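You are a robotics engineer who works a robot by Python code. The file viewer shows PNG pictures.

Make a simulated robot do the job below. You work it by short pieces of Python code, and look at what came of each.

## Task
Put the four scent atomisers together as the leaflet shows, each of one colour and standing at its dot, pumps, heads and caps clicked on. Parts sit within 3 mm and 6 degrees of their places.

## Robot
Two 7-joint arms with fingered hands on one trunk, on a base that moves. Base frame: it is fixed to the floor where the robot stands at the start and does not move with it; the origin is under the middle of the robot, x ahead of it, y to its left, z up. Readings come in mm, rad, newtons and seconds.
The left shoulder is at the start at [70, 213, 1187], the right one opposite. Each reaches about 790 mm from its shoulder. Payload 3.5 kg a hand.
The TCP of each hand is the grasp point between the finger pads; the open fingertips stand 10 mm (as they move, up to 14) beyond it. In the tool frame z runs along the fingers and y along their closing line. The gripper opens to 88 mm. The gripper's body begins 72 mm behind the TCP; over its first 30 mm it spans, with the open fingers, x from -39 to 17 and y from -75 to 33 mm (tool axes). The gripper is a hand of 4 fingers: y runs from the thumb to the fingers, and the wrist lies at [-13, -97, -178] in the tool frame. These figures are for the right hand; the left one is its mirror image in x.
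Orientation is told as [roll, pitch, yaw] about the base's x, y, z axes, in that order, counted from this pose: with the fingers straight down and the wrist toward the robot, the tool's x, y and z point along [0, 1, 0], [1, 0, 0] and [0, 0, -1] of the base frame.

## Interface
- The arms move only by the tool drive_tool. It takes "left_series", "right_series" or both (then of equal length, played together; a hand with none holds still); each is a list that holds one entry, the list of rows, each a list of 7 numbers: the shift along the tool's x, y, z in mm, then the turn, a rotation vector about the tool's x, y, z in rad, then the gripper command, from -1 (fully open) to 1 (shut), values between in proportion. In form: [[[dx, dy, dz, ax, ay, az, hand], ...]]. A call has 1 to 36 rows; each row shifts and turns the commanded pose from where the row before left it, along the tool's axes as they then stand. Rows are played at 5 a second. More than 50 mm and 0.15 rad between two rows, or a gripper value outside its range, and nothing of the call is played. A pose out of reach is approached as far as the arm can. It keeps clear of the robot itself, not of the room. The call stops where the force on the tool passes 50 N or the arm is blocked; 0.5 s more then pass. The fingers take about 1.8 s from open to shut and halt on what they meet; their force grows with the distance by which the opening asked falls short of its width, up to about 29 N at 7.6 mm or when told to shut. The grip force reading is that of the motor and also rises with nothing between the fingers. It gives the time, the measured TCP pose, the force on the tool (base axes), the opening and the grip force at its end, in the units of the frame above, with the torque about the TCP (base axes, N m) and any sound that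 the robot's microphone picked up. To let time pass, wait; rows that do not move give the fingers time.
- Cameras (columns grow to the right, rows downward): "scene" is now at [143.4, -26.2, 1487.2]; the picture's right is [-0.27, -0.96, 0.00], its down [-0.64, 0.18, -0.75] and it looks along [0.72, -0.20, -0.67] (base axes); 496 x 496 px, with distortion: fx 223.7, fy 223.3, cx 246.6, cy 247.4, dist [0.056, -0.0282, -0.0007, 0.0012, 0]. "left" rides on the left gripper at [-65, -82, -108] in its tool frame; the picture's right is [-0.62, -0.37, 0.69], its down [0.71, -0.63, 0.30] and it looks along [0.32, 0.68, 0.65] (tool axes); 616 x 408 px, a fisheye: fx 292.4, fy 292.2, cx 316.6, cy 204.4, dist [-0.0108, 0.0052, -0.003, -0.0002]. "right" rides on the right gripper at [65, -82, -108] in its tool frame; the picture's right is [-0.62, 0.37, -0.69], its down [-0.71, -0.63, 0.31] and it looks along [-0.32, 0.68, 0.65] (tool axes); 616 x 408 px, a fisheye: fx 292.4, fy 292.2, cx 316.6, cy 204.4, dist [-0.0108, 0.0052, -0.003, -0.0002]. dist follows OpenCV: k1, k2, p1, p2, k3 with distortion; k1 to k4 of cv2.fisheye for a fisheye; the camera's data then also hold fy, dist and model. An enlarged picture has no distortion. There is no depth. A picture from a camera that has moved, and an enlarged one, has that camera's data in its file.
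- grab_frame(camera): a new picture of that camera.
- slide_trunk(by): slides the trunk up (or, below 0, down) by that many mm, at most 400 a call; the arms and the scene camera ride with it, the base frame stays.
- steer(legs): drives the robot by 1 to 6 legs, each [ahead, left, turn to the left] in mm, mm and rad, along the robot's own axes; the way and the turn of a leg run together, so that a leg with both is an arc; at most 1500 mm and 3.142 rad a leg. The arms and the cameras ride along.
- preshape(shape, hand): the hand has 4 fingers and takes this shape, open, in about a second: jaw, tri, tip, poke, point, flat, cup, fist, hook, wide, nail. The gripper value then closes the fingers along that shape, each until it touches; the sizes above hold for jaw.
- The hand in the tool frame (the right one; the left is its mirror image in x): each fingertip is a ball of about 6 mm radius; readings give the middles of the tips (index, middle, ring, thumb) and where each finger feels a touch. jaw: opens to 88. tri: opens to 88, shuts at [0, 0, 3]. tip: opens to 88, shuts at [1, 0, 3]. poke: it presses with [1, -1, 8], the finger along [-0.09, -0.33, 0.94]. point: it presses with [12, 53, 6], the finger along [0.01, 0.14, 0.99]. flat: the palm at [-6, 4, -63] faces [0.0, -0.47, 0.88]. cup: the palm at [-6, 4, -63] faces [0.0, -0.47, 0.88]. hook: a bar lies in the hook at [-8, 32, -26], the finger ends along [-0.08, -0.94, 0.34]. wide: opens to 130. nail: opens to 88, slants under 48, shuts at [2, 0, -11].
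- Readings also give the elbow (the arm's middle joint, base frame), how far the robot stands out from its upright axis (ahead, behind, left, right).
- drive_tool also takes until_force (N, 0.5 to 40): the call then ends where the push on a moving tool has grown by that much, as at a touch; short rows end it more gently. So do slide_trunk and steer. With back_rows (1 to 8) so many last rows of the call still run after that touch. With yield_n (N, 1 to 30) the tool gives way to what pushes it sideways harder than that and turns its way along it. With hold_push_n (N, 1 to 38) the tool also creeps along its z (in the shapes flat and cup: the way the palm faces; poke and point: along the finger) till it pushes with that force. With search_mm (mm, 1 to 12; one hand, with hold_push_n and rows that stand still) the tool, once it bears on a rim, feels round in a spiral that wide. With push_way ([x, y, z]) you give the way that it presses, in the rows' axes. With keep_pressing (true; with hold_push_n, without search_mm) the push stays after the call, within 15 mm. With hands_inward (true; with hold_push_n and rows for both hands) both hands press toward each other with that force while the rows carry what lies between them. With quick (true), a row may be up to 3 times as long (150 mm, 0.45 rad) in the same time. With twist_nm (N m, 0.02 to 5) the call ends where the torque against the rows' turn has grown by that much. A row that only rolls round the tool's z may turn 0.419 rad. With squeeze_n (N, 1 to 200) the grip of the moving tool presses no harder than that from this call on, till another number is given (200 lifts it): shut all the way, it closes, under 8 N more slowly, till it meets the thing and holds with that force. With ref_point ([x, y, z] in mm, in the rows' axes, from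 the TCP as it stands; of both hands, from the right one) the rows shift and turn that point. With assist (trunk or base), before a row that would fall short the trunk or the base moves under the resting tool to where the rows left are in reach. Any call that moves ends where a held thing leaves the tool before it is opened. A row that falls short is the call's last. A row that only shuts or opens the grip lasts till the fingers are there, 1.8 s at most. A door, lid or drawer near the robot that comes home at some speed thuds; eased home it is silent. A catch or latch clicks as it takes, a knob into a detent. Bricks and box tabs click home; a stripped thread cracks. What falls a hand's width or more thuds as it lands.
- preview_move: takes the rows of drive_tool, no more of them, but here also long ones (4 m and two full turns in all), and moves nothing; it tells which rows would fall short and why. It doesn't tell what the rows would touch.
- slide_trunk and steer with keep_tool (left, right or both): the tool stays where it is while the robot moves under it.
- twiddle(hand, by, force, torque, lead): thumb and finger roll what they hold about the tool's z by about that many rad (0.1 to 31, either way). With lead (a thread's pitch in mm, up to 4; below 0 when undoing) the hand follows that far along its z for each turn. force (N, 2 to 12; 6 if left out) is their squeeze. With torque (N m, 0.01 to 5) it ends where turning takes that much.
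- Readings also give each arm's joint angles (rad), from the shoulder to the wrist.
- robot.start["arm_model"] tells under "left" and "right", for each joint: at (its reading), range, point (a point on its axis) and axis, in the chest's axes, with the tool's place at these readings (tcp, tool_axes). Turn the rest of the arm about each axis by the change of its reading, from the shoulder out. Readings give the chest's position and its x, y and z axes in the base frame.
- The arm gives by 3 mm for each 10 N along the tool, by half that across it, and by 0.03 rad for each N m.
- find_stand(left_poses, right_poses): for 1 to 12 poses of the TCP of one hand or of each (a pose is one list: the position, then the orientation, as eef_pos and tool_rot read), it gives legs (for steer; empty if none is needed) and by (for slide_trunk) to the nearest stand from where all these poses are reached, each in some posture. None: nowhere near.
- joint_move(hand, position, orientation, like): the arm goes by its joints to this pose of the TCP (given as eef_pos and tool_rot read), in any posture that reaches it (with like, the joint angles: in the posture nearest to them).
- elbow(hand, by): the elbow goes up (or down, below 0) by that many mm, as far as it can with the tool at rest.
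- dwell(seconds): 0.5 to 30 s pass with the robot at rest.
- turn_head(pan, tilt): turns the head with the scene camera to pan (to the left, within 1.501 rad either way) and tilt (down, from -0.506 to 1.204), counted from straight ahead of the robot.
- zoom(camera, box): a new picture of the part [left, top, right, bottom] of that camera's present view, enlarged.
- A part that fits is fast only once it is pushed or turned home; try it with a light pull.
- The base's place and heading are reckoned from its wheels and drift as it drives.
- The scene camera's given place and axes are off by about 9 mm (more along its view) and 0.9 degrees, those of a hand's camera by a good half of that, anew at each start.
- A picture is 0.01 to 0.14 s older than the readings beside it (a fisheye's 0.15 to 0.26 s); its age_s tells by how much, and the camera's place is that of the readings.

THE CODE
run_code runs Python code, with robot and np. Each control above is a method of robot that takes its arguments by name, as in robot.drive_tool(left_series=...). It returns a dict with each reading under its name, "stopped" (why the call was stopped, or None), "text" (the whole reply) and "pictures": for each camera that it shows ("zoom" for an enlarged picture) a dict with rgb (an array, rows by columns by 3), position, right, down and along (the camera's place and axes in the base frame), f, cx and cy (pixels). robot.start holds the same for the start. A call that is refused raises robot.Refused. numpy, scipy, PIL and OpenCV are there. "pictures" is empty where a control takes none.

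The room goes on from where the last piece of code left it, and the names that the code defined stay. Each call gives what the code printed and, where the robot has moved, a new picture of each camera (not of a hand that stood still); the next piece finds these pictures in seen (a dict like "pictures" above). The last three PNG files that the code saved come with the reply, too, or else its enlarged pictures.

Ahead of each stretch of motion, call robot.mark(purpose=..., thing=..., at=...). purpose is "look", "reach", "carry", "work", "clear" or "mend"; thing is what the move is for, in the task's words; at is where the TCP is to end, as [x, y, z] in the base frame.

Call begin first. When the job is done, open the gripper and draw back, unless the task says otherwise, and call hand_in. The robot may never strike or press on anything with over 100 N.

Request:
begin()

```text
The code runs in /workdir/runs/start0.
time: 0.0
left_eef_pos: [447.6, 16.7, 1252.8]
left_tool_rot: [0.001, -0.001, 0.0]
left_ft_force: [-0.4, 0.3, -0.2]
left_moment: [-0.03, 0.0, 0.0]
left_opening: 87.7
left_grasp_force: 0.1
left_shape: jaw
left_fingertips: [[-3.6, 48.9, 1.6], [8.5, 50.7, 2.4], [23.3, 50.5, 0.1], [0.0, -50.0, 1.2]]
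left_joint angles: [2.861, 0.119, 1.051, 1.71, 1.052, -0.572, 0.003]
left_elbow: [165.3, 223.1, 1465.6]
right_eef_pos: [441.7, -348.1, 1212.0]
right_tool_rot: [-0.001, 0.001, -0.002]
right_ft_force: [-1.0, 0.5, 0.3]
right_moment: [0.0, 0.02, -0.01]
right_opening: 87.5
right_grasp_force: 0.1
right_shape: jaw
right_fingertips: [[5.1, 48.7, 2.2], [-9.2, 49.5, 2.9], [-23.1, 50.4, 0.5], [-0.2, -50.0, 1.2]]
right_joint angles: [2.794, -0.267, -1.093, 1.915, -1.093, -0.419, -0.044]
right_elbow: [180.0, -159.8, 1455.3]
trunk travel left (down, up): [-750.0, 90.0]
robot x, y, heading: [-0.2, 1.3, -0.003]
stands out: [510.0, 265.0, 284.0, 399.0]
chest position: [2.0, 0.5, 1186.9]
chest axes: [[1.0, 0.0, -0.0023], [0.0, 1.0, 0.0006], [0.0023, -0.0006, 1.0]]
head pan, tilt: [-0.274, 0.726]
at 0 s; pictures: scene, right, left
```

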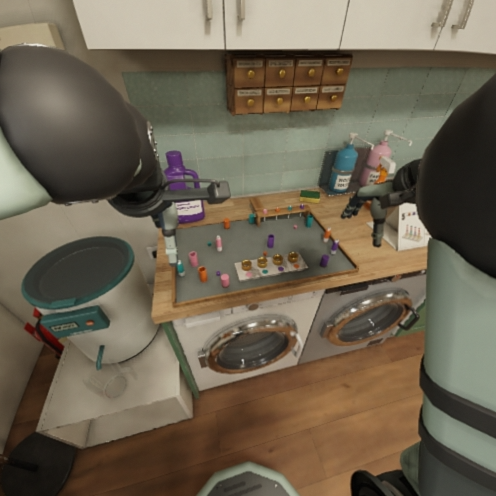

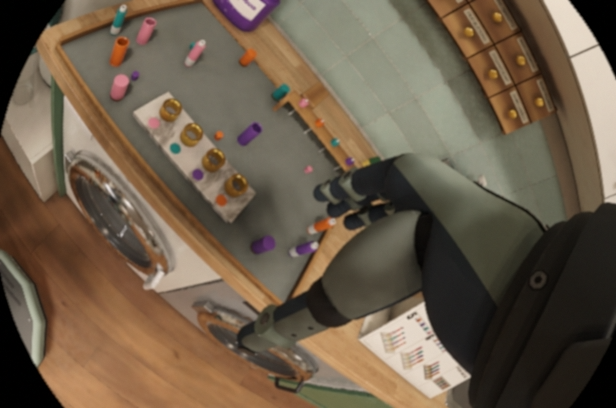

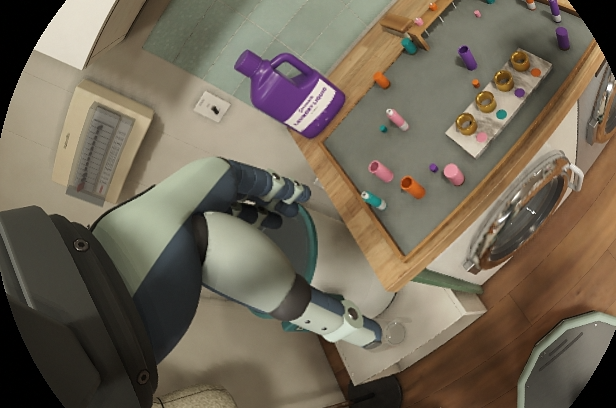

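```python
from PIL import Image
import cv2, json
print(robot.start.keys())
for k,v in robot.start['pictures'].items():
    print(k,{a:(b if a!='rgb' else b.shape) for a,b in v.items()})
print(robot.start['arm_model'])
def sv(p,name,s=1):
    im=Image.fromarray(p['rgb'])
    if s!=1: im=im.resize((int(im.width*s),int(im.height*s)),Image.LANCZOS)
    im.save(name)
z=robot.zoom(camera='scene',box=[160,170,370,330]); sv(z['pictures']['zoom'],'a.png'); print({a:(b if a!='rgb' else b.shape) for a,b in z['pictures']['zoom'].items()})
z=robot.zoom(camera='right',box=[350,290,480,408]); sv(z['pictures']['zoom'],'b.png')
z=robot.zoom(camera='scene',box=[380,190,450,260]); sv(z['pictures']['zoom'],'c.png')
```

```text
dict_keys(['stopped', 'text', 'time', 'left_eef_pos', 'left_tool_rot', 'left_ft_force', 'left_moment', 'left_opening', 'left_grasp_force', 'left_shape', 'left_fingertips', 'left_joint angles', 'left_elbow', 'right_eef_pos', 'right_tool_rot', 'right_ft_force', 'right_moment', 'right_opening', 'right_grasp_force', 'right_shape', 'right_fingertips', 'right_joint angles', 'right_elbow', 'trunk travel left (down, up)', 'robot x, y, heading', 'stands out', 'chest position', 'chest axes', 'head pan, tilt', 'pictures', 'arm_model'])
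scene {'position': array([ 143.4,  -26.2, 1487.2]), 'right': array([-0.27  , -0.9629,  0.    ]), 'down': array([-0.6404,  0.1796, -0.7468]), 'along': array([ 0.719 , -0.2016, -0.6651]), 'f': 223.7, 'cx': 246.6, 'cy': 247.4, 'fy': 223.3, 'dist': array([ 0.056 , -0.0282, -0.0007,  0.0012,  0.    ]), 'model': 'radial', 'age_s': 0.04, 'rgb': (496, 496, 3)}
right {'position': array([ 360.6, -283.8, 1318.6]), 'right': array([ 0.3695, -0.6195,  0.6926]), 'down': array([-0.6301, -0.7149, -0.3033]), 'along': array([ 0.683 , -0.3244, -0.6544]), 'f': 292.4, 'cx': 316.6, 'cy': 204.4, 'fy': 292.2, 'dist': array([-0.0108,  0.0052, -0.003 , -0.0002]), 'model': 'fisheye', 'age_s': 0.235, 'rgb': (408, 616, 3)}
left {'position': array([ 364.4,  -49. , 1359.7]), 'right': array([-0.3678, -0.6208, -0.6924]), 'down': array([-0.6311,  0.7134, -0.3046]), 'along': array([ 0.683 ,  0.325 , -0.6542]), 'f': 292.4, 'cx': 316.6, 'cy': 204.4, 'fy': 292.2, 'dist': array([-0.0108,  0.0052, -0.003 , -0.0002]), 'model': 'fisheye', 'age_s': 0.184, 'rgb': (408, 616, 3)}
{'left': {'at': [2.86042, 0.11816, 1.04999, 1.7099, 1.05243, -0.57334, 0.00314], 'range': [[-1.15192, 2.96706], [-0.40143, 2.56563], [-2.56563, 2.56563], [0.03491, 2.51327], [-1.46608, 1.46608], [-2.00713, 2.00713], [-3.00197, 3.00197]], 'point': [[67.3, 146.2, 0.2], [67.3, 213.7, 0.2], [91.5, 224.1, 84.7], [162.6, 223.7, 280.8], [275.3, 31.0, 270.3], [343.2, 30.8, 245.6], [376.5, 30.8, 201.8]], 'axis': [[0.0, -1.0, 0.0006], [-0.9613, 0.0002, 0.2754], [-0.2734, -0.1185, -0.9546], [0.8177, 0.4939, -0.2956], [0.341, -0.002, 0.9401], [-0.0024, -1.0, -0.0013], [-0.6048, 0.0005, 0.7964]], 'slides': [False, False, False, False, False, False, False], 'tcp': [440.8, 18.1, 68.1], 'tool_axes': [[-0.0001, 1.0, -0.0007], [1.0, 0.0001, 0.0037], [0.0037,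 -0.0007, -1.0]]}, 'right': {'at': [2.79392, -0.26756, -1.09223, 1.91532, -1.09223, -0.4194, -0.04416], 'range': [[-1.15192, 2.96706], [-0.40143, 2.56563], [-2.56563, 2.56563], [0.03491, 2.51327], [-1.46608, 1.46608], [-2.00713, 2.00713], [-3.00197, 3.00197]], 'point': [[67.3, -144.6, 0.4], [67.3, -212.1, 0.5], [96.2, -188.7, 80.8], [178.5, -158.7, 270.1], [274.9, -358.2, 241.2], [338.2, -359.5, 206.3], [371.5, -359.6, 162.5]], 'axis': [[0.0, -1.0, 0.0006], [0.941, -0.0002, -0.3385], [0.3265, 0.2649, 0.9073], [0.794, 0.4439, -0.4153], [-0.4805, 0.0398, -0.8761], [-0.0352, -0.999, -0.026], [0.6047, -0.0005, -0.7965]], 'slides': [False, False, False, False, False, False, False], 'tcp': [435.8, -347.1, 28.9], 'tool_axes': [[0.0, 1.0, -0.0007], [1.0, 0.0, 0.0036], [0.0036, -0.0007, -1.0]]}}
{'position': array([ 143.4,  -26.2, 1487.2]), 'right': array([-0.27  , -0.9629,  0.    ]), 'down': array([-0.6404,  0.1796, -0.7468]), 'along': array([ 0.719 , -0.2016, -0.6651]), 'f': 534.6, 'cx': 205.5, 'cy': 241.5, 'age_s': 0.04, 'rgb': (496, 496, 3)}
at 0 s; pictures: a.png, b.png, c.png
```

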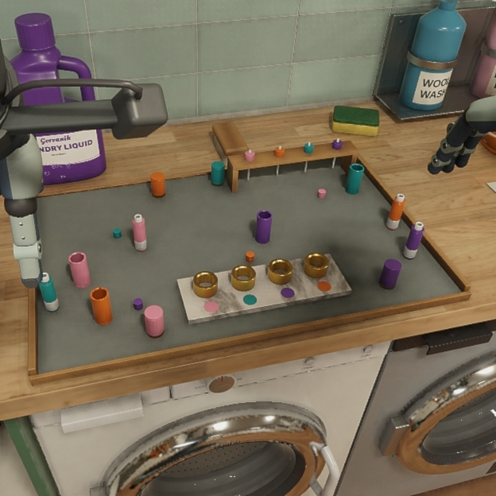

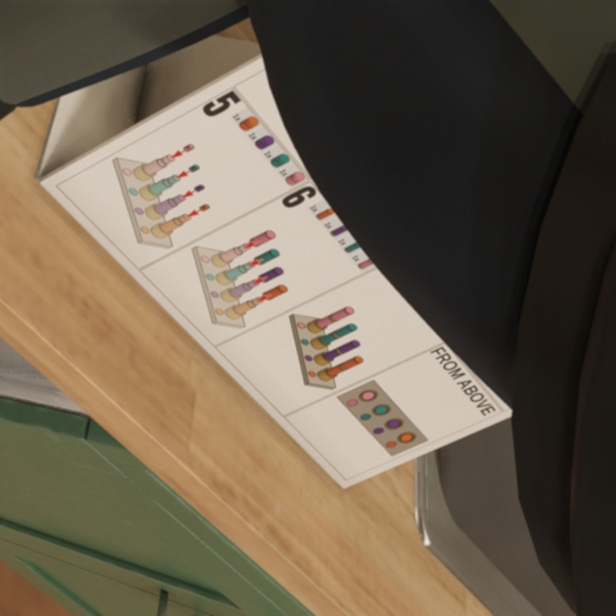

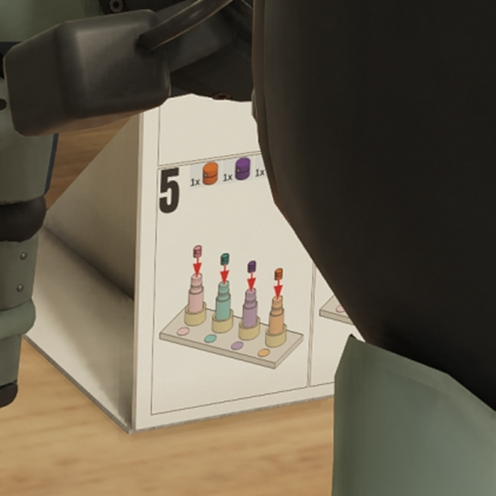

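```python
z=robot.zoom(camera='scene',box=[168,225,252,309]); sv(z['pictures']['zoom'],'a.png',2); Z1=z['pictures']['zoom']
z=robot.zoom(camera='scene',box=[228,225,312,309]); sv(z['pictures']['zoom'],'b.png',2); Z2=z['pictures']['zoom']
z=robot.zoom(camera='scene',box=[245,190,345,290]); sv(z['pictures']['zoom'],'c.png',2); Z3=z['pictures']['zoom']
```

```text
at 0 s; pictures: a.png, b.png, c.png
```

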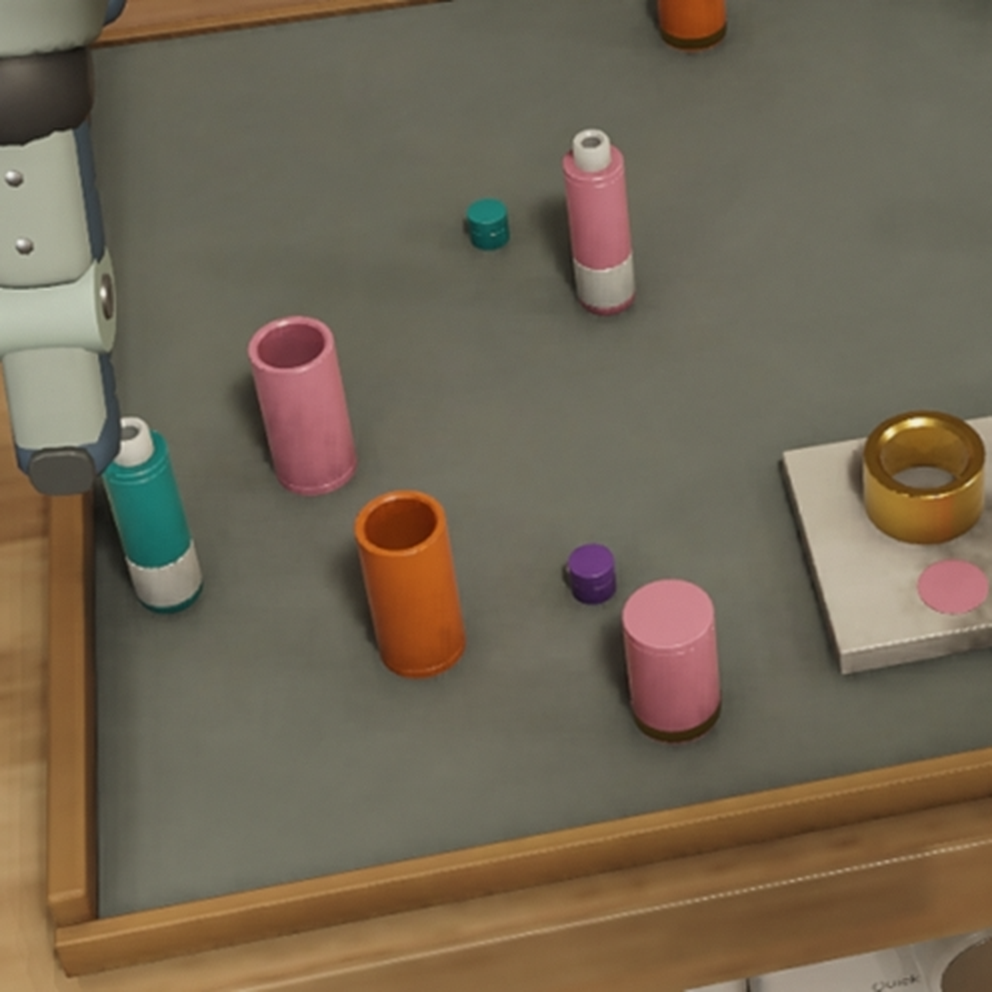

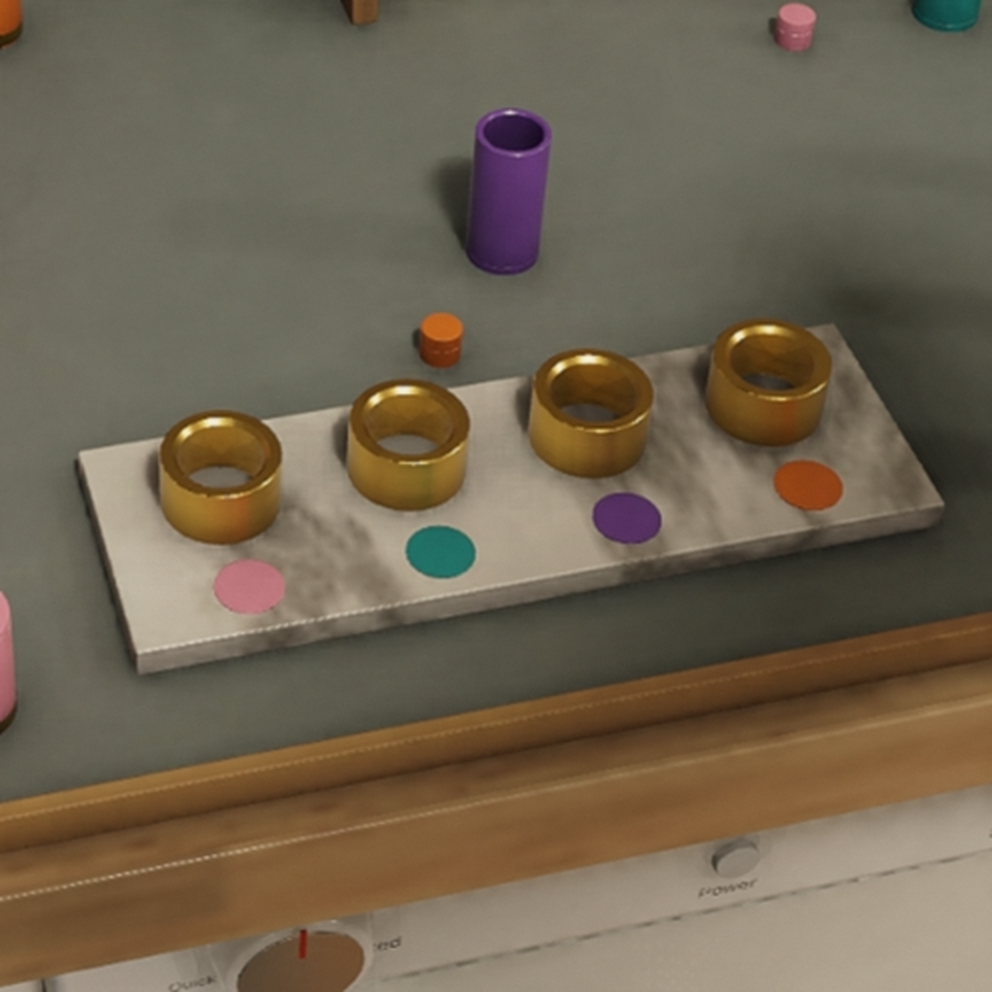

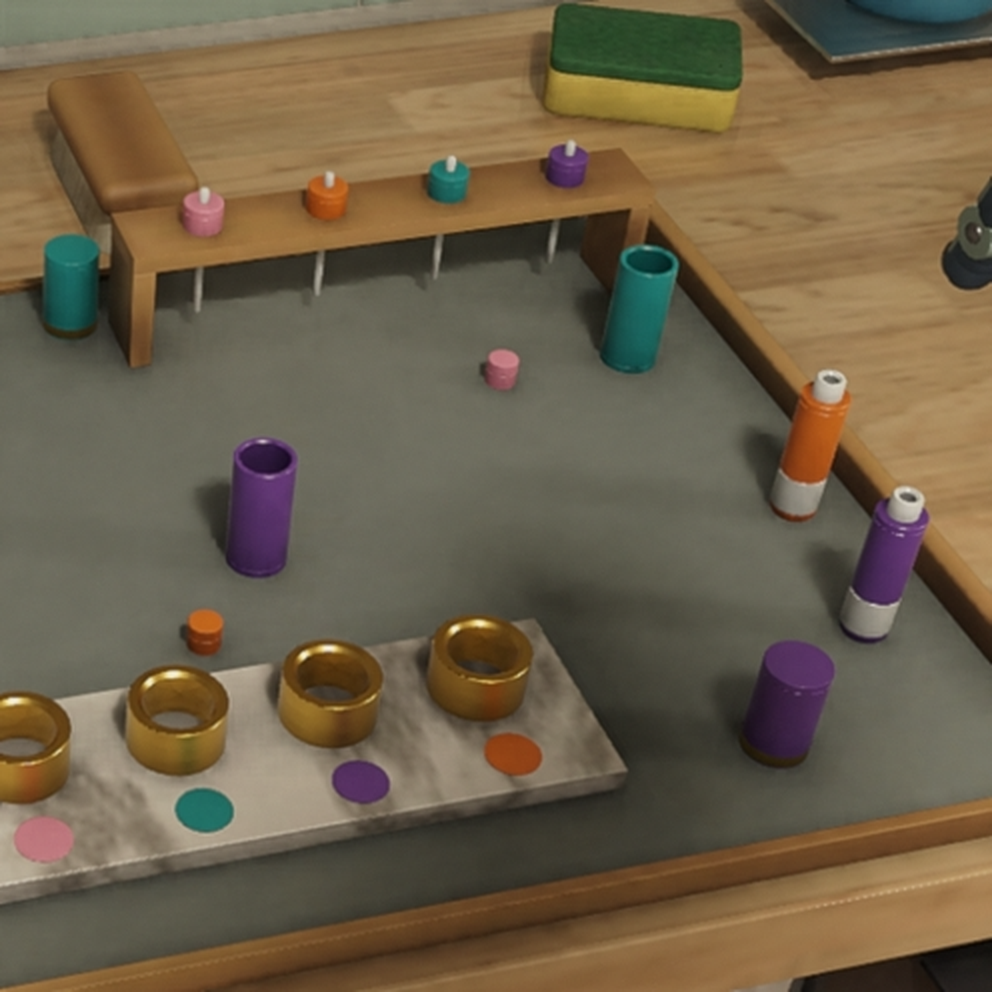

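```python
import pickle,os
def ray(p,u,v):
    f=p['f']; fy=p.get('fy',f)
    m=p.get('model',None)
    if m is None or 'dist' not in p:
        x=(u-p['cx'])/f; y=(v-p['cy'])/fy; d=np.array([x,y,1.])
    elif m=='fisheye':
        xd=(u-p['cx'])/f; yd=(v-p['cy'])/fy; rd=np.hypot(xd,yd); th=rd; k=p['dist']
        for _ in range(20):
            th=rd/(1+k[0]*th**2+k[1]*th**4+k[2]*th**6+k[3]*th**8)
        d=np.array([np.sin(th)*xd/rd,np.sin(th)*yd/rd,np.cos(th)])
    else:
        K=np.array([[f,0,p['cx']],[0,fy,p['cy']],[0,0,1]])
        q=cv2.undistortPoints(np.array([[[u,v]]],float),K,np.array(p['dist']))[0,0]; d=np.array([q[0],q[1],1.])
    w=d[0]*np.array(p['right'])+d[1]*np.array(p['down'])+d[2]*np.array(p['along'])
    return np.array(p['position'],float), w/np.linalg.norm(w)
def proj(p,X):
    X=np.atleast_2d(np.array(X,float))-np.array(p['position'])
    c=np.stack([X@p['right'],X@p['down'],X@p['along']],1)
    f=p['f']; fy=p.get('fy',f); m=p.get('model',None)
    if m is None or 'dist' not in p:
        x=c[:,0]/c[:,2]; y=c[:,1]/c[:,2]
    elif m=='fisheye':
        r=np.hypot(c[:,0],c[:,1]); th=np.arctan2(r,c[:,2]); k=p['dist']
        td=th*(1+k[0]*th**2+k[1]*th**4+k[2]*th**6+k[3]*th**8); x=td*c[:,0]/r; y=td*c[:,1]/r
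    else:
        x=c[:,0]/c[:,2]; y=c[:,1]/c[:,2]; k1,k2,p1,p2,k3=p['dist']; r2=x*x+y*y
        s=1+k1*r2+k2*r2**2+k3*r2**3
        x,y=x*s+2*p1*x*y+p2*(r2+2*x*x), y*s+p1*(r2+2*y*y)+2*p2*x*y
    return np.stack([x*f+p['cx'],y*fy+p['cy']],1)
def tri(rays):
    A=np.zeros((3,3)); b=np.zeros(3)
    for o,d in rays:
        M=np.eye(3)-np.outer(d,d); A+=M; b+=M@o
    X=np.linalg.solve(A,b)
    return X,[np.linalg.norm(np.cross(X-o,d)) for o,d in rays]
def onz(r,z):
    o,d=r; return o+d*(z-o[2])/d[2]
def info(p): return {a:(b if a!='rgb' else b.shape) for a,b in p.items()}
def zm(cam,box):
    return robot.zoom(camera=cam,box=[float(b) for b in box])['pictures']['zoom']
R1=zm('right',[125,85,265,225]); sv(R1,'a.png',1.5); print(info(R1))
L1=zm('left',[435,35,565,165]); sv(L1,'b.png',1.5); print(info(L1))
L2=zm('left',[350,95,480,225]); sv(L2,'c.png',1.5); print(info(L2))
print(info(Z1))
```

```text
{'position': array([ 360.6, -283.8, 1318.6]), 'right': array([ 0.3695, -0.6195,  0.6926]), 'down': array([-0.6301, -0.7149, -0.3033]), 'along': array([ 0.683 , -0.3244, -0.6544]), 'f': 941.0, 'cx': 784.1, 'cy': 513.2, 'age_s': 0.235, 'rgb': (616, 616, 3)}
{'position': array([ 364.4,  -49. , 1359.7]), 'right': array([-0.3678, -0.6208, -0.6924]), 'down': array([-0.6311,  0.7134, -0.3046]), 'along': array([ 0.683 ,  0.325 , -0.6542]), 'f': 635.1, 'cx': -274.9, 'cy': 657.6, 'age_s': 0.184, 'rgb': (616, 616, 3)}
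{'position': array([ 364.4,  -49. , 1359.7]), 'right': array([-0.3678, -0.6208, -0.6924]), 'down': array([-0.6311,  0.7134, -0.3046]), 'along': array([ 0.683 ,  0.325 , -0.6542]), 'f': 1118.0, 'cx': -128.6, 'cy': 512.8, 'age_s': 0.184, 'rgb': (616, 616, 3)}
{'position': array([ 143.4,  -26.2, 1487.2]), 'right': array([-0.27  , -0.9629,  0.    ]), 'down': array([-0.6404,  0.1796, -0.7468]), 'along': array([ 0.719 , -0.2016, -0.6651]), 'f': 1320.8, 'cx': 462.8, 'cy': 132.6, 'age_s': 0.04, 'rgb': (496, 496, 3)}
at 0 s; pictures: a.png, b.png, c.png
```

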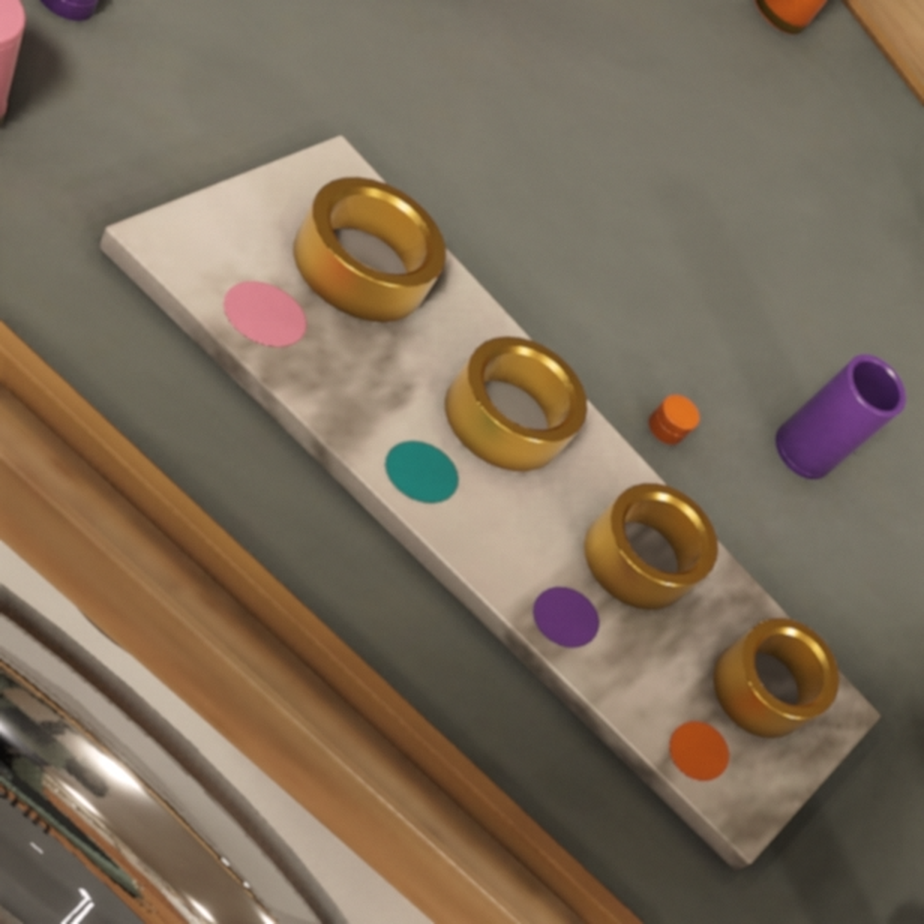

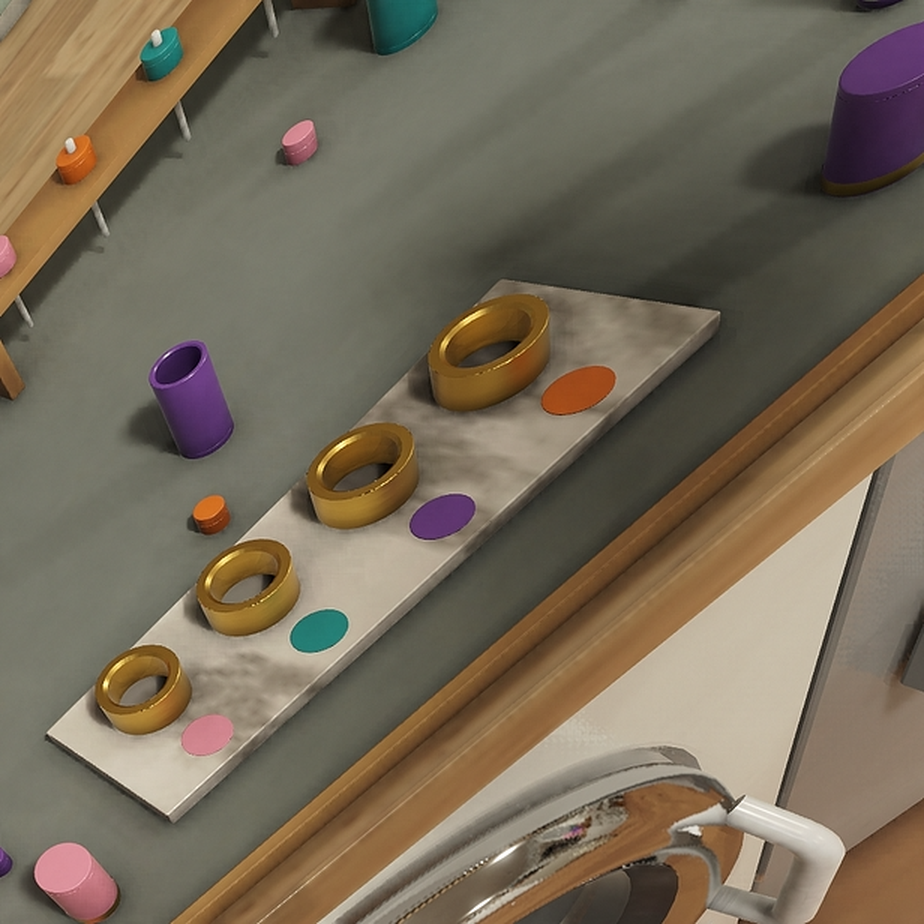

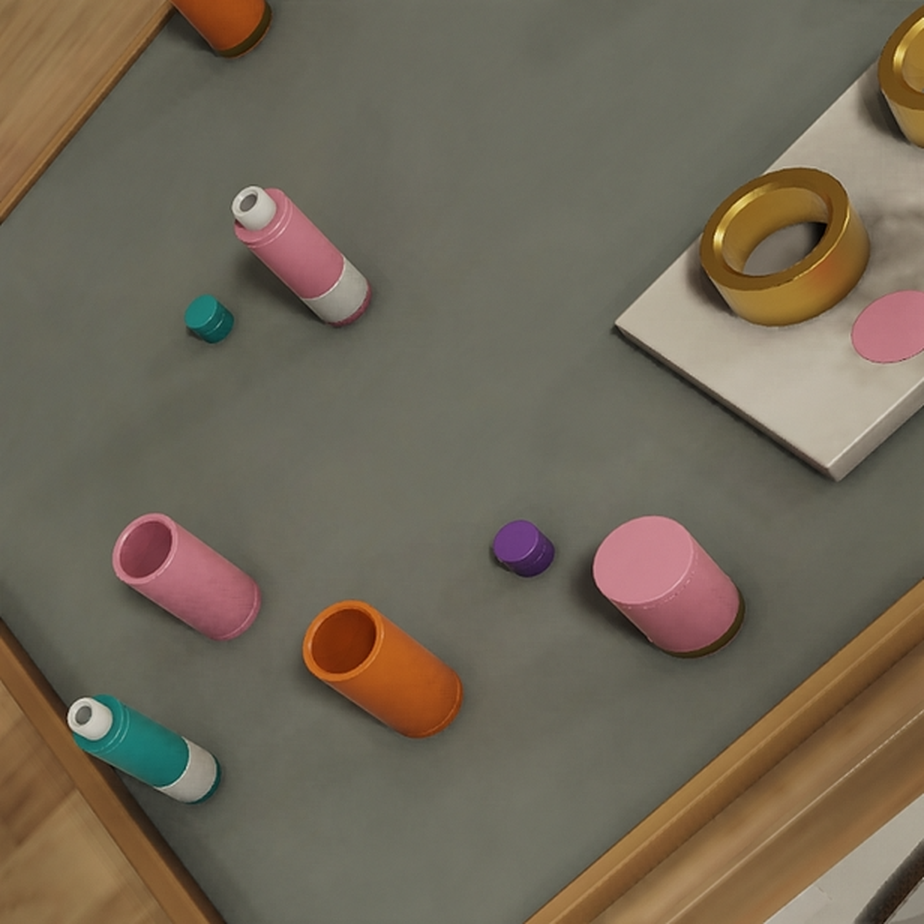

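```python
def rs(p,u,v,s): return ray(p,(u+.5)/s-.5,(v+.5)/s-.5)
dots={'pink':[(249,586),(265,313),(207,735)],'teal':[(440,551),(421,471),(319,631)],'purple':[(627,517),(566,616),(442,516)],'orange':[(808,484),(699,750),(578,390)],
'cNL':[(137,656),(106,230),(170,812)],'cFL':[(78,452),(342,136),(46,736)],'cNR':[(943,506),(748,864),(719,312)],'cFR':[(833,324),(880,715),(503,280)],
'ringP':[(221,450),(379,234),(140,679)],'ringT':[(409,418),(527,389),(245,573)],'ringV':[(592,387),(663,536),(362,463)],'ringO':[(771,357),(785,670),(489,334)],'headO':[(441,326),(679,413),(209,507)],'slV':[(513,131),(877,387),(178,365)]}
np.set_printoptions(precision=1,suppress=True,linewidth=170)
for k,v in dots.items():
    r=[rs(Z2,*v[0],2),rs(R1,*v[1],1.5),rs(L1,*v[2],1.5)]
    X,e=tri(r); X2,e2=tri(r[1:])
    print(k,X,np.array(e),X2,np.array(e2))
```

```text
pink [ 618.1 -163.9  926.3] [3.2 3.4 4.8] [ 621.  -162.2  922.4] [3.7 3.7]
teal [ 617.2 -219.8  925.7] [3.6 3.2 4.8] [ 619.8 -218.4  922.5] [3.5 3.5]
purple [ 616.6 -276.2  924.8] [4.2 2.9 4.8] [ 619.  -274.8  922.7] [3.3 3.3]
orange [ 616.3 -332.8  923.3] [4.6 2.8 4.6] [ 618.1 -331.2  922.5] [3. 3.]
cNL [ 603.2 -128.7  925.2] [2.2 3.8 4.9] [ 604.9 -127.5  923.1] [4.2 4.2]
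cFL [ 682.3 -129.3  925. ] [3.7 3.5 4.8] [ 687.3 -126.8  918.5] [3.3 3.3]
cNR [ 601.3 -369.5  919.4] [4.8 3.  4.8] [ 602.3 -367.2  920.4] [3.2 3.2]
cFR [ 678.5 -369.9  922.7] [5.3 2.6 4.4] [ 680.9 -368.2  921.9] [2.4 2.4]
ringP [ 650.  -165.1  947.7] [2.9 3.9 4.4] [ 653.2 -163.5  943.1] [3.7 3.7]
ringT [ 649.1 -220.5  947.8] [3.3 3.5 4.8] [ 652.  -219.3  944.6] [3.7 3.7]
ringV [ 648.9 -276.5  945.2] [3.8 3.  4.3] [ 652.  -275.5  941.6] [3. 3.]
ringO [ 647.2 -332.   945.8] [4.3 3.7 5.3] [ 649.5 -330.7  943.9] [4. 4.]
headO [ 703.2 -249.4  928.5] [4.1 3.6 5.3] [ 707.2 -248.1  924.5] [3.9 3.9]
slV [ 745.1 -284.8  965.8] [4.9 3.1 5.1] [ 750.3 -283.6  961.6] [3.2 3.2]
at 0 s; pictures: none, as the robot has not moved
```

```python
R2=zm('right',[230,45,370,185]); sv(R2,'a.png',1.5)
R3=zm('right',[235,165,345,275]); sv(R3,'b.png',1.5)
R4=zm('right',[95,0,215,120]); sv(R4,'c.png',1.5)
L3=zm('left',[365,0,495,130]); L4=zm('left',[470,0,590,120]); Z4=zm('scene',[195,185,279,269])
```

```text
at 0 s; pictures: a.png, b.png, c.png
```

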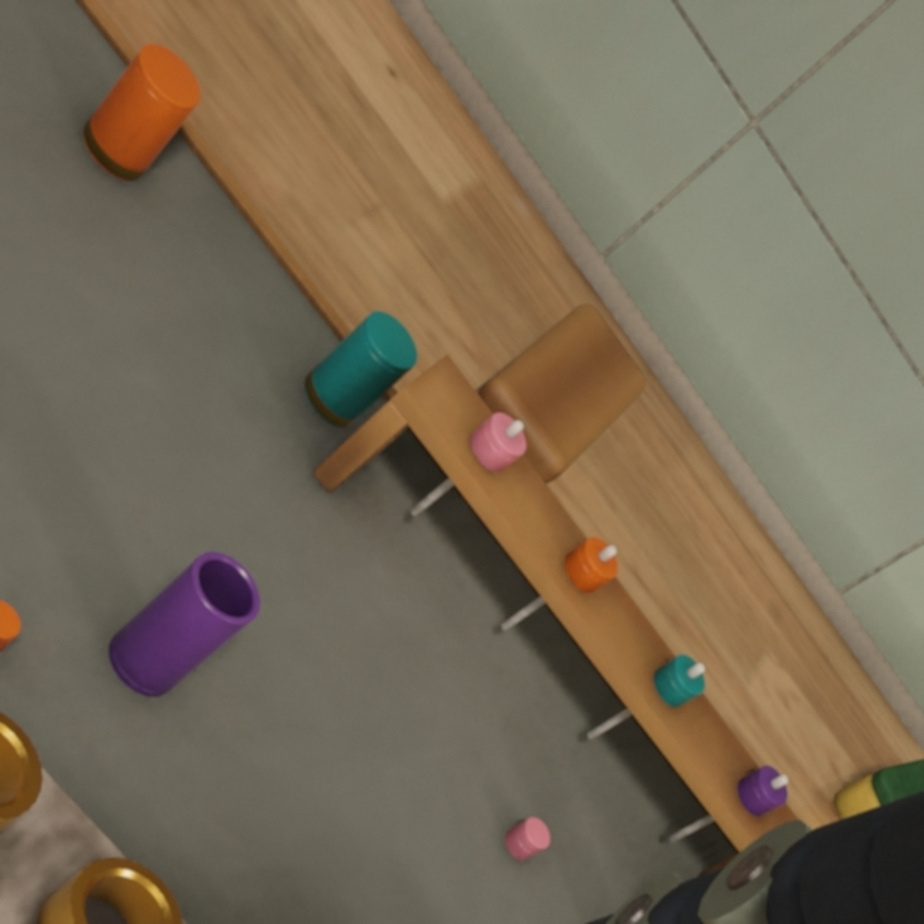

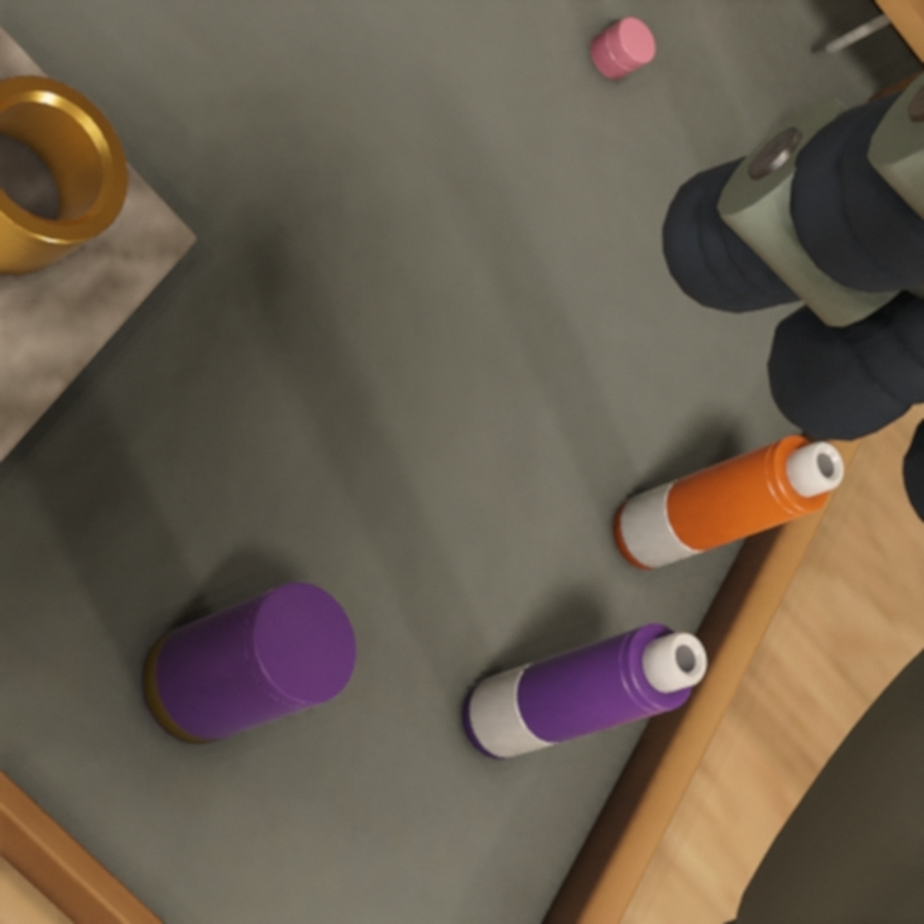

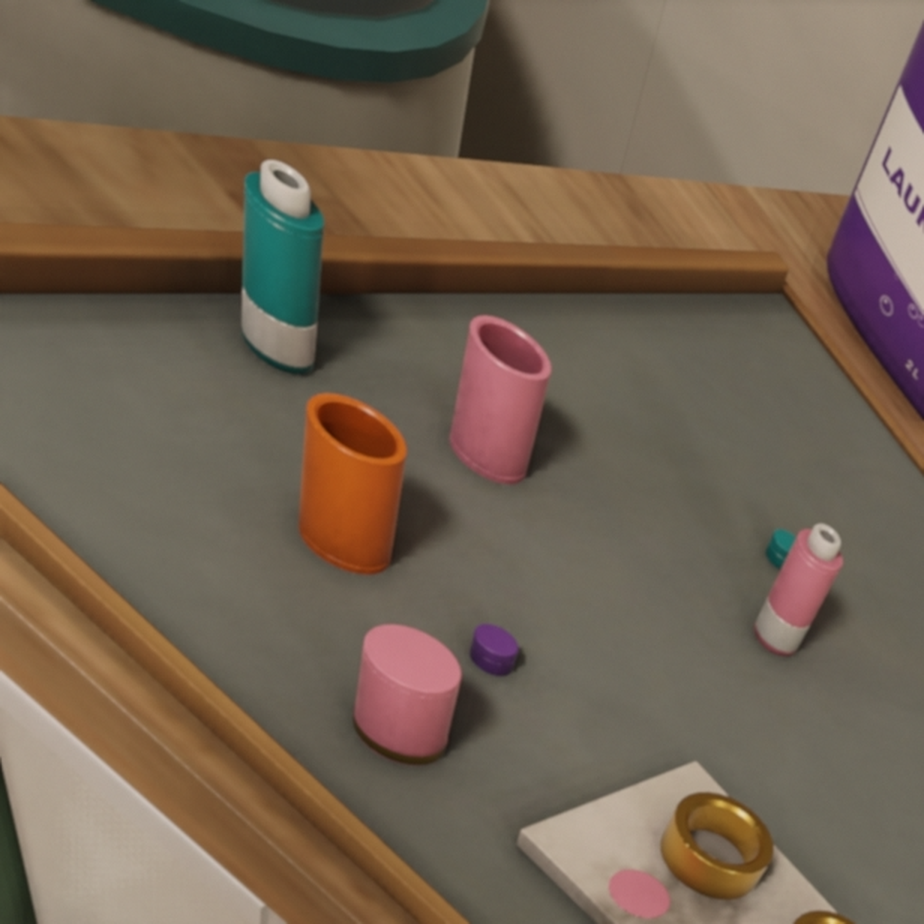

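```python
sv(L3,'a.png',1.5); sv(L4,'b.png',1.5); sv(Z4,'c.png',2)
```

```text
at 0 s; pictures: a.png, b.png, c.png
```

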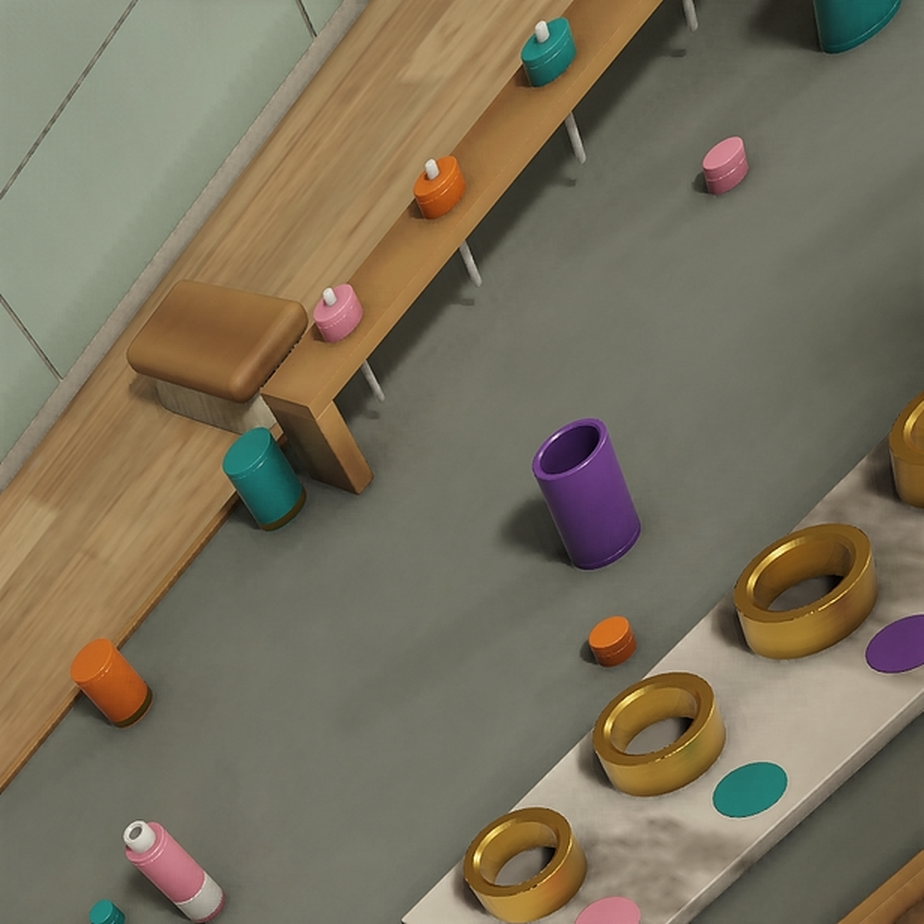

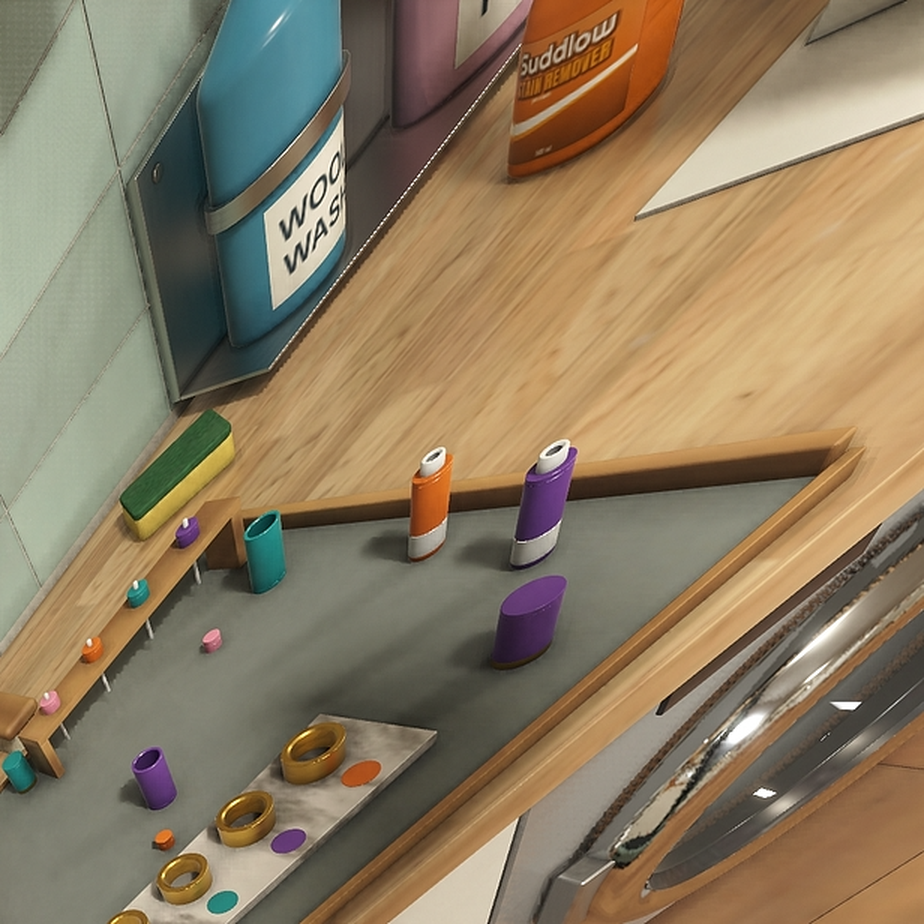

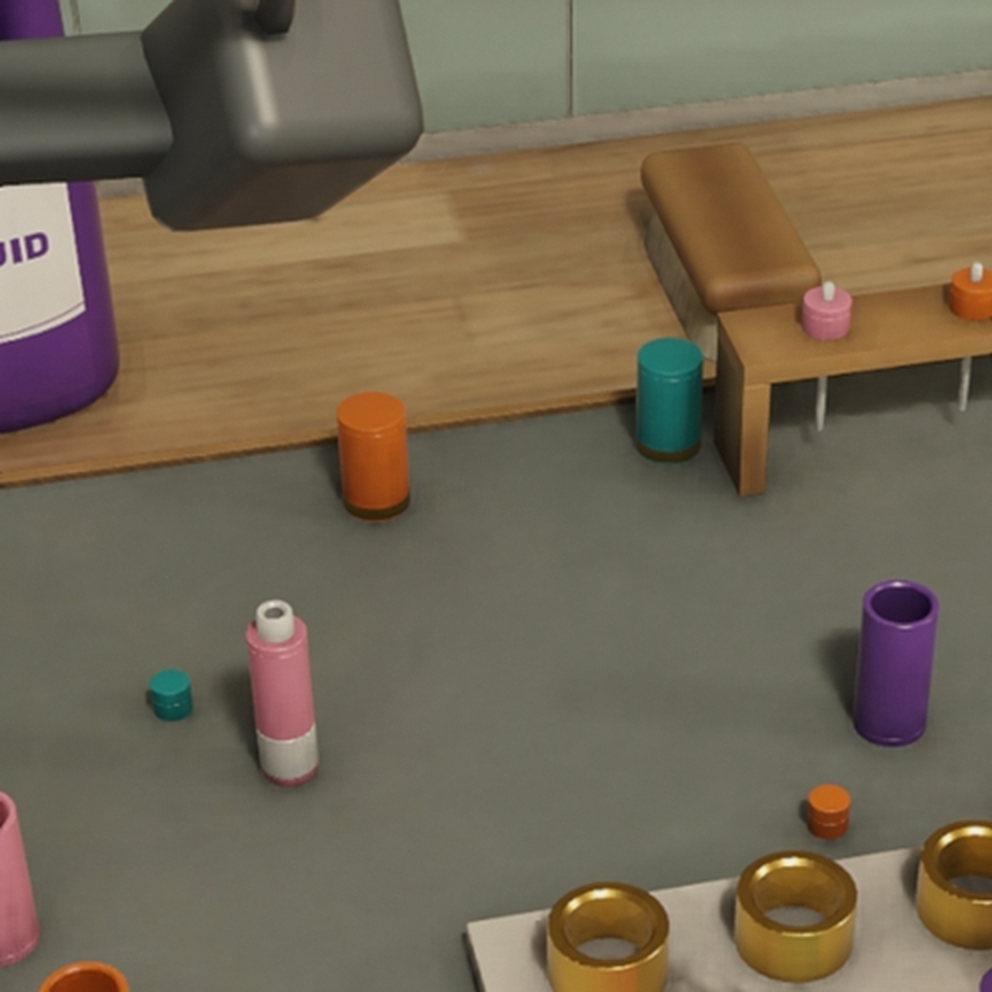

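```python
from scipy.optimize import least_squares
from scipy.spatial.transform import Rotation as Rot
O0=[]
def add(p,cam,s,d):
    for k,(u,v) in d.items(): O0.append((k,cam,p,(u+.5)/s-.5,(v+.5)/s-.5))
add(Z1,'scene',2,dict(vialP=(591,141),headT=(487,211),slP=(291,343),slO=(401,521),headV=(592,559),capP=(668,613),vialT=(131,432)))
add(Z3,'scene',2,dict(pumpP=(204,190),pumpO=(329,174),pumpT=(451,159),pumpV=(571,143),capT=(71,249),slT=(648,262),headP=(503,361),vialO=(830,380),vialV=(908,497),capV=(797,667)))
add(Z4,'scene',2,dict(capO=(371,413)))
add(R2,'right',1.5,dict(capO=(168,78),capT=(390,343),pumpP=(519,426),pumpO=(612,551),pumpT=(700,669),pumpV=(784,781),headP=(535,833)))
add(R3,'right',1.5,dict(vialO=(825,465),vialV=(686,659),capV=(304,643)))
add(R4,'right',1.5,dict(vialT=(285,177),slP=(510,348),slO=(356,428),capP=(411,660),headV=(495,641),vialP=(825,537)))
add(L2,'left',1.5,dict(vialP=(249,203),headT=(204,311),slP=(146,549),slO=(343,641),headV=(518,541),capP=(644,560),vialT=(85,716)))
add(L3,'left',1.5,dict(capO=(93,662),capT=(248,452),pumpP=(328,292),pumpO=(431,163),pumpT=(541,25),headP=(725,155)))
add(L4,'left',1.5,dict(vialO=(434,455),vialV=(556,449),capV=(533,595),slT=(263,523),pumpV=(185,520)))
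for k,v in dots.items():
    if k[0]=='c': continue
    add(Z2,'scene',2,{k:v[0]}); add(R1,'right',1.5,{k:v[1]}); add(L1,'left',1.5,{k:v[2]})
names=sorted(set(o[0] for o in O0)); cams=['scene','right','left']
rays0=[(o[0],o[1],ray(o[2],o[3],o[4])) for o in O0]
X0=np.array([tri([r[2] for r in rays0 if r[0]==n])[0] for n in names])
groups=[['pink','teal','purple','orange'],['ringP','ringT','ringV','ringO']]+[[a+c for c in 'PTVO'] for a in ['sl','vial','head','cap','pump']]
def res(x):
    c=x[:18].reshape(3,6); X=x[18:].reshape(-1,3); out=[]
    for n,cam,(o,d) in rays0:
        i=cams.index(cam); o2=o+c[i,:3]; d2=Rot.from_rotvec(c[i,3:]).apply(d)
        w=X[names.index(n)]-o2; out+=list(np.cross(w/np.linalg.norm(w),d2)/0.0006)
    for i,(a,b) in enumerate([(5,.009),(3,.005),(3,.005)]): out+=list(c[i,:3]/a)+list(c[i,3:]/b)
    for g in groups:
        z=np.array([X[names.index(n),2] for n in g]); out+=list((z-z.mean())/0.2)
    return np.array(out)
s=least_squares(res,np.r_[np.zeros(18),X0.ravel()])
print(np.sqrt(np.mean(s.fun**2))); c=s.x[:18].reshape(3,6); print(c[:,:3],c[:,3:]*1000)
P0={n:X for n,X in zip(names,s.x[18:].reshape(-1,3))}
for n in names: print(n,P0[n])
```

```text
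0.5420112551763465
[[-0.3  4.2 -4.3]
 [ 2.6 -0.9  2.2]
 [-2.5 -0.6 -0.6]] [[-9.4 -3.8 10.9]
 [ 4.9 -2.9 -5. ]
 [-0.3 -0.6  0.8]]
capO [ 910.  -145.4  954.2]
capP [605.5 -80.5 954.3]
capT [ 918.2 -257.1  954.2]
capV [ 607.3 -428.5  954.2]
headO [ 707.2 -248.6  927.1]
headP [ 830.9 -423.5  927.1]
headT [814.3 -59.2 927.1]
headV [654.5 -66.4 927.1]
orange [ 617.6 -330.9  925.6]
pink [ 621.  -162.7  925.6]
pumpO [ 896.7 -363.7  988.7]
pumpP [ 897.9 -308.4  988.7]
pumpT [ 895.6 -418.8  988.7]
pumpV [ 894.7 -474.3  988.7]
purple [ 618.8 -274.9  925.6]
ringO [ 649.4 -330.8  946.2]
ringP [ 653.4 -164.   946.2]
ringT [ 652.8 -219.7  946.3]
ringV [ 650.9 -275.3  946.1]
slO [646.1 -16.2 965.1]
slP [723.7   6.  965.1]
slT [ 834.  -486.1  965.1]
slV [ 749.2 -284.1  965. ]
teal [ 619.7 -218.6  925.6]
vialO [ 722.9 -501.5  980. ]
vialP [775.1 -90.6 980. ]
vialT [683.1  50.  980. ]
vialV [ 652.6 -491.4  980. ]
at 0 s; pictures: none, as the robot has not moved
```

```python
poses=[[918,-257,945,0,0,0],[895,-474,975,0,0,0],[910,-145,945,0,0,0],[605,-80,945,0,0,0],[607,-428,945,0,0,0],[683,50,965,0,0,0],[650,-164,1080,0,0,0],[895,-474,1050,0,0,0],[831,-423,922,0,0,0],[814,-59,922,0,0,0]]
r=robot.find_stand(right_poses=poses); print(r['text'])
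a=zm('scene',[150,270,430,496]); sv(a,'a.png',2)
b=zm('right',[0,100,260,400]); sv(b,'b.png',1.5)
c_=zm('left',[420,100,616,408]); sv(c_,'c.png',1.5)
```

```text
legs: [[150.0, -150.0, 0.0], [0.0, 0.0, 0.524]]
by: 0.0
at 0 s; pictures: scene, a.png, b.png, c.png
```

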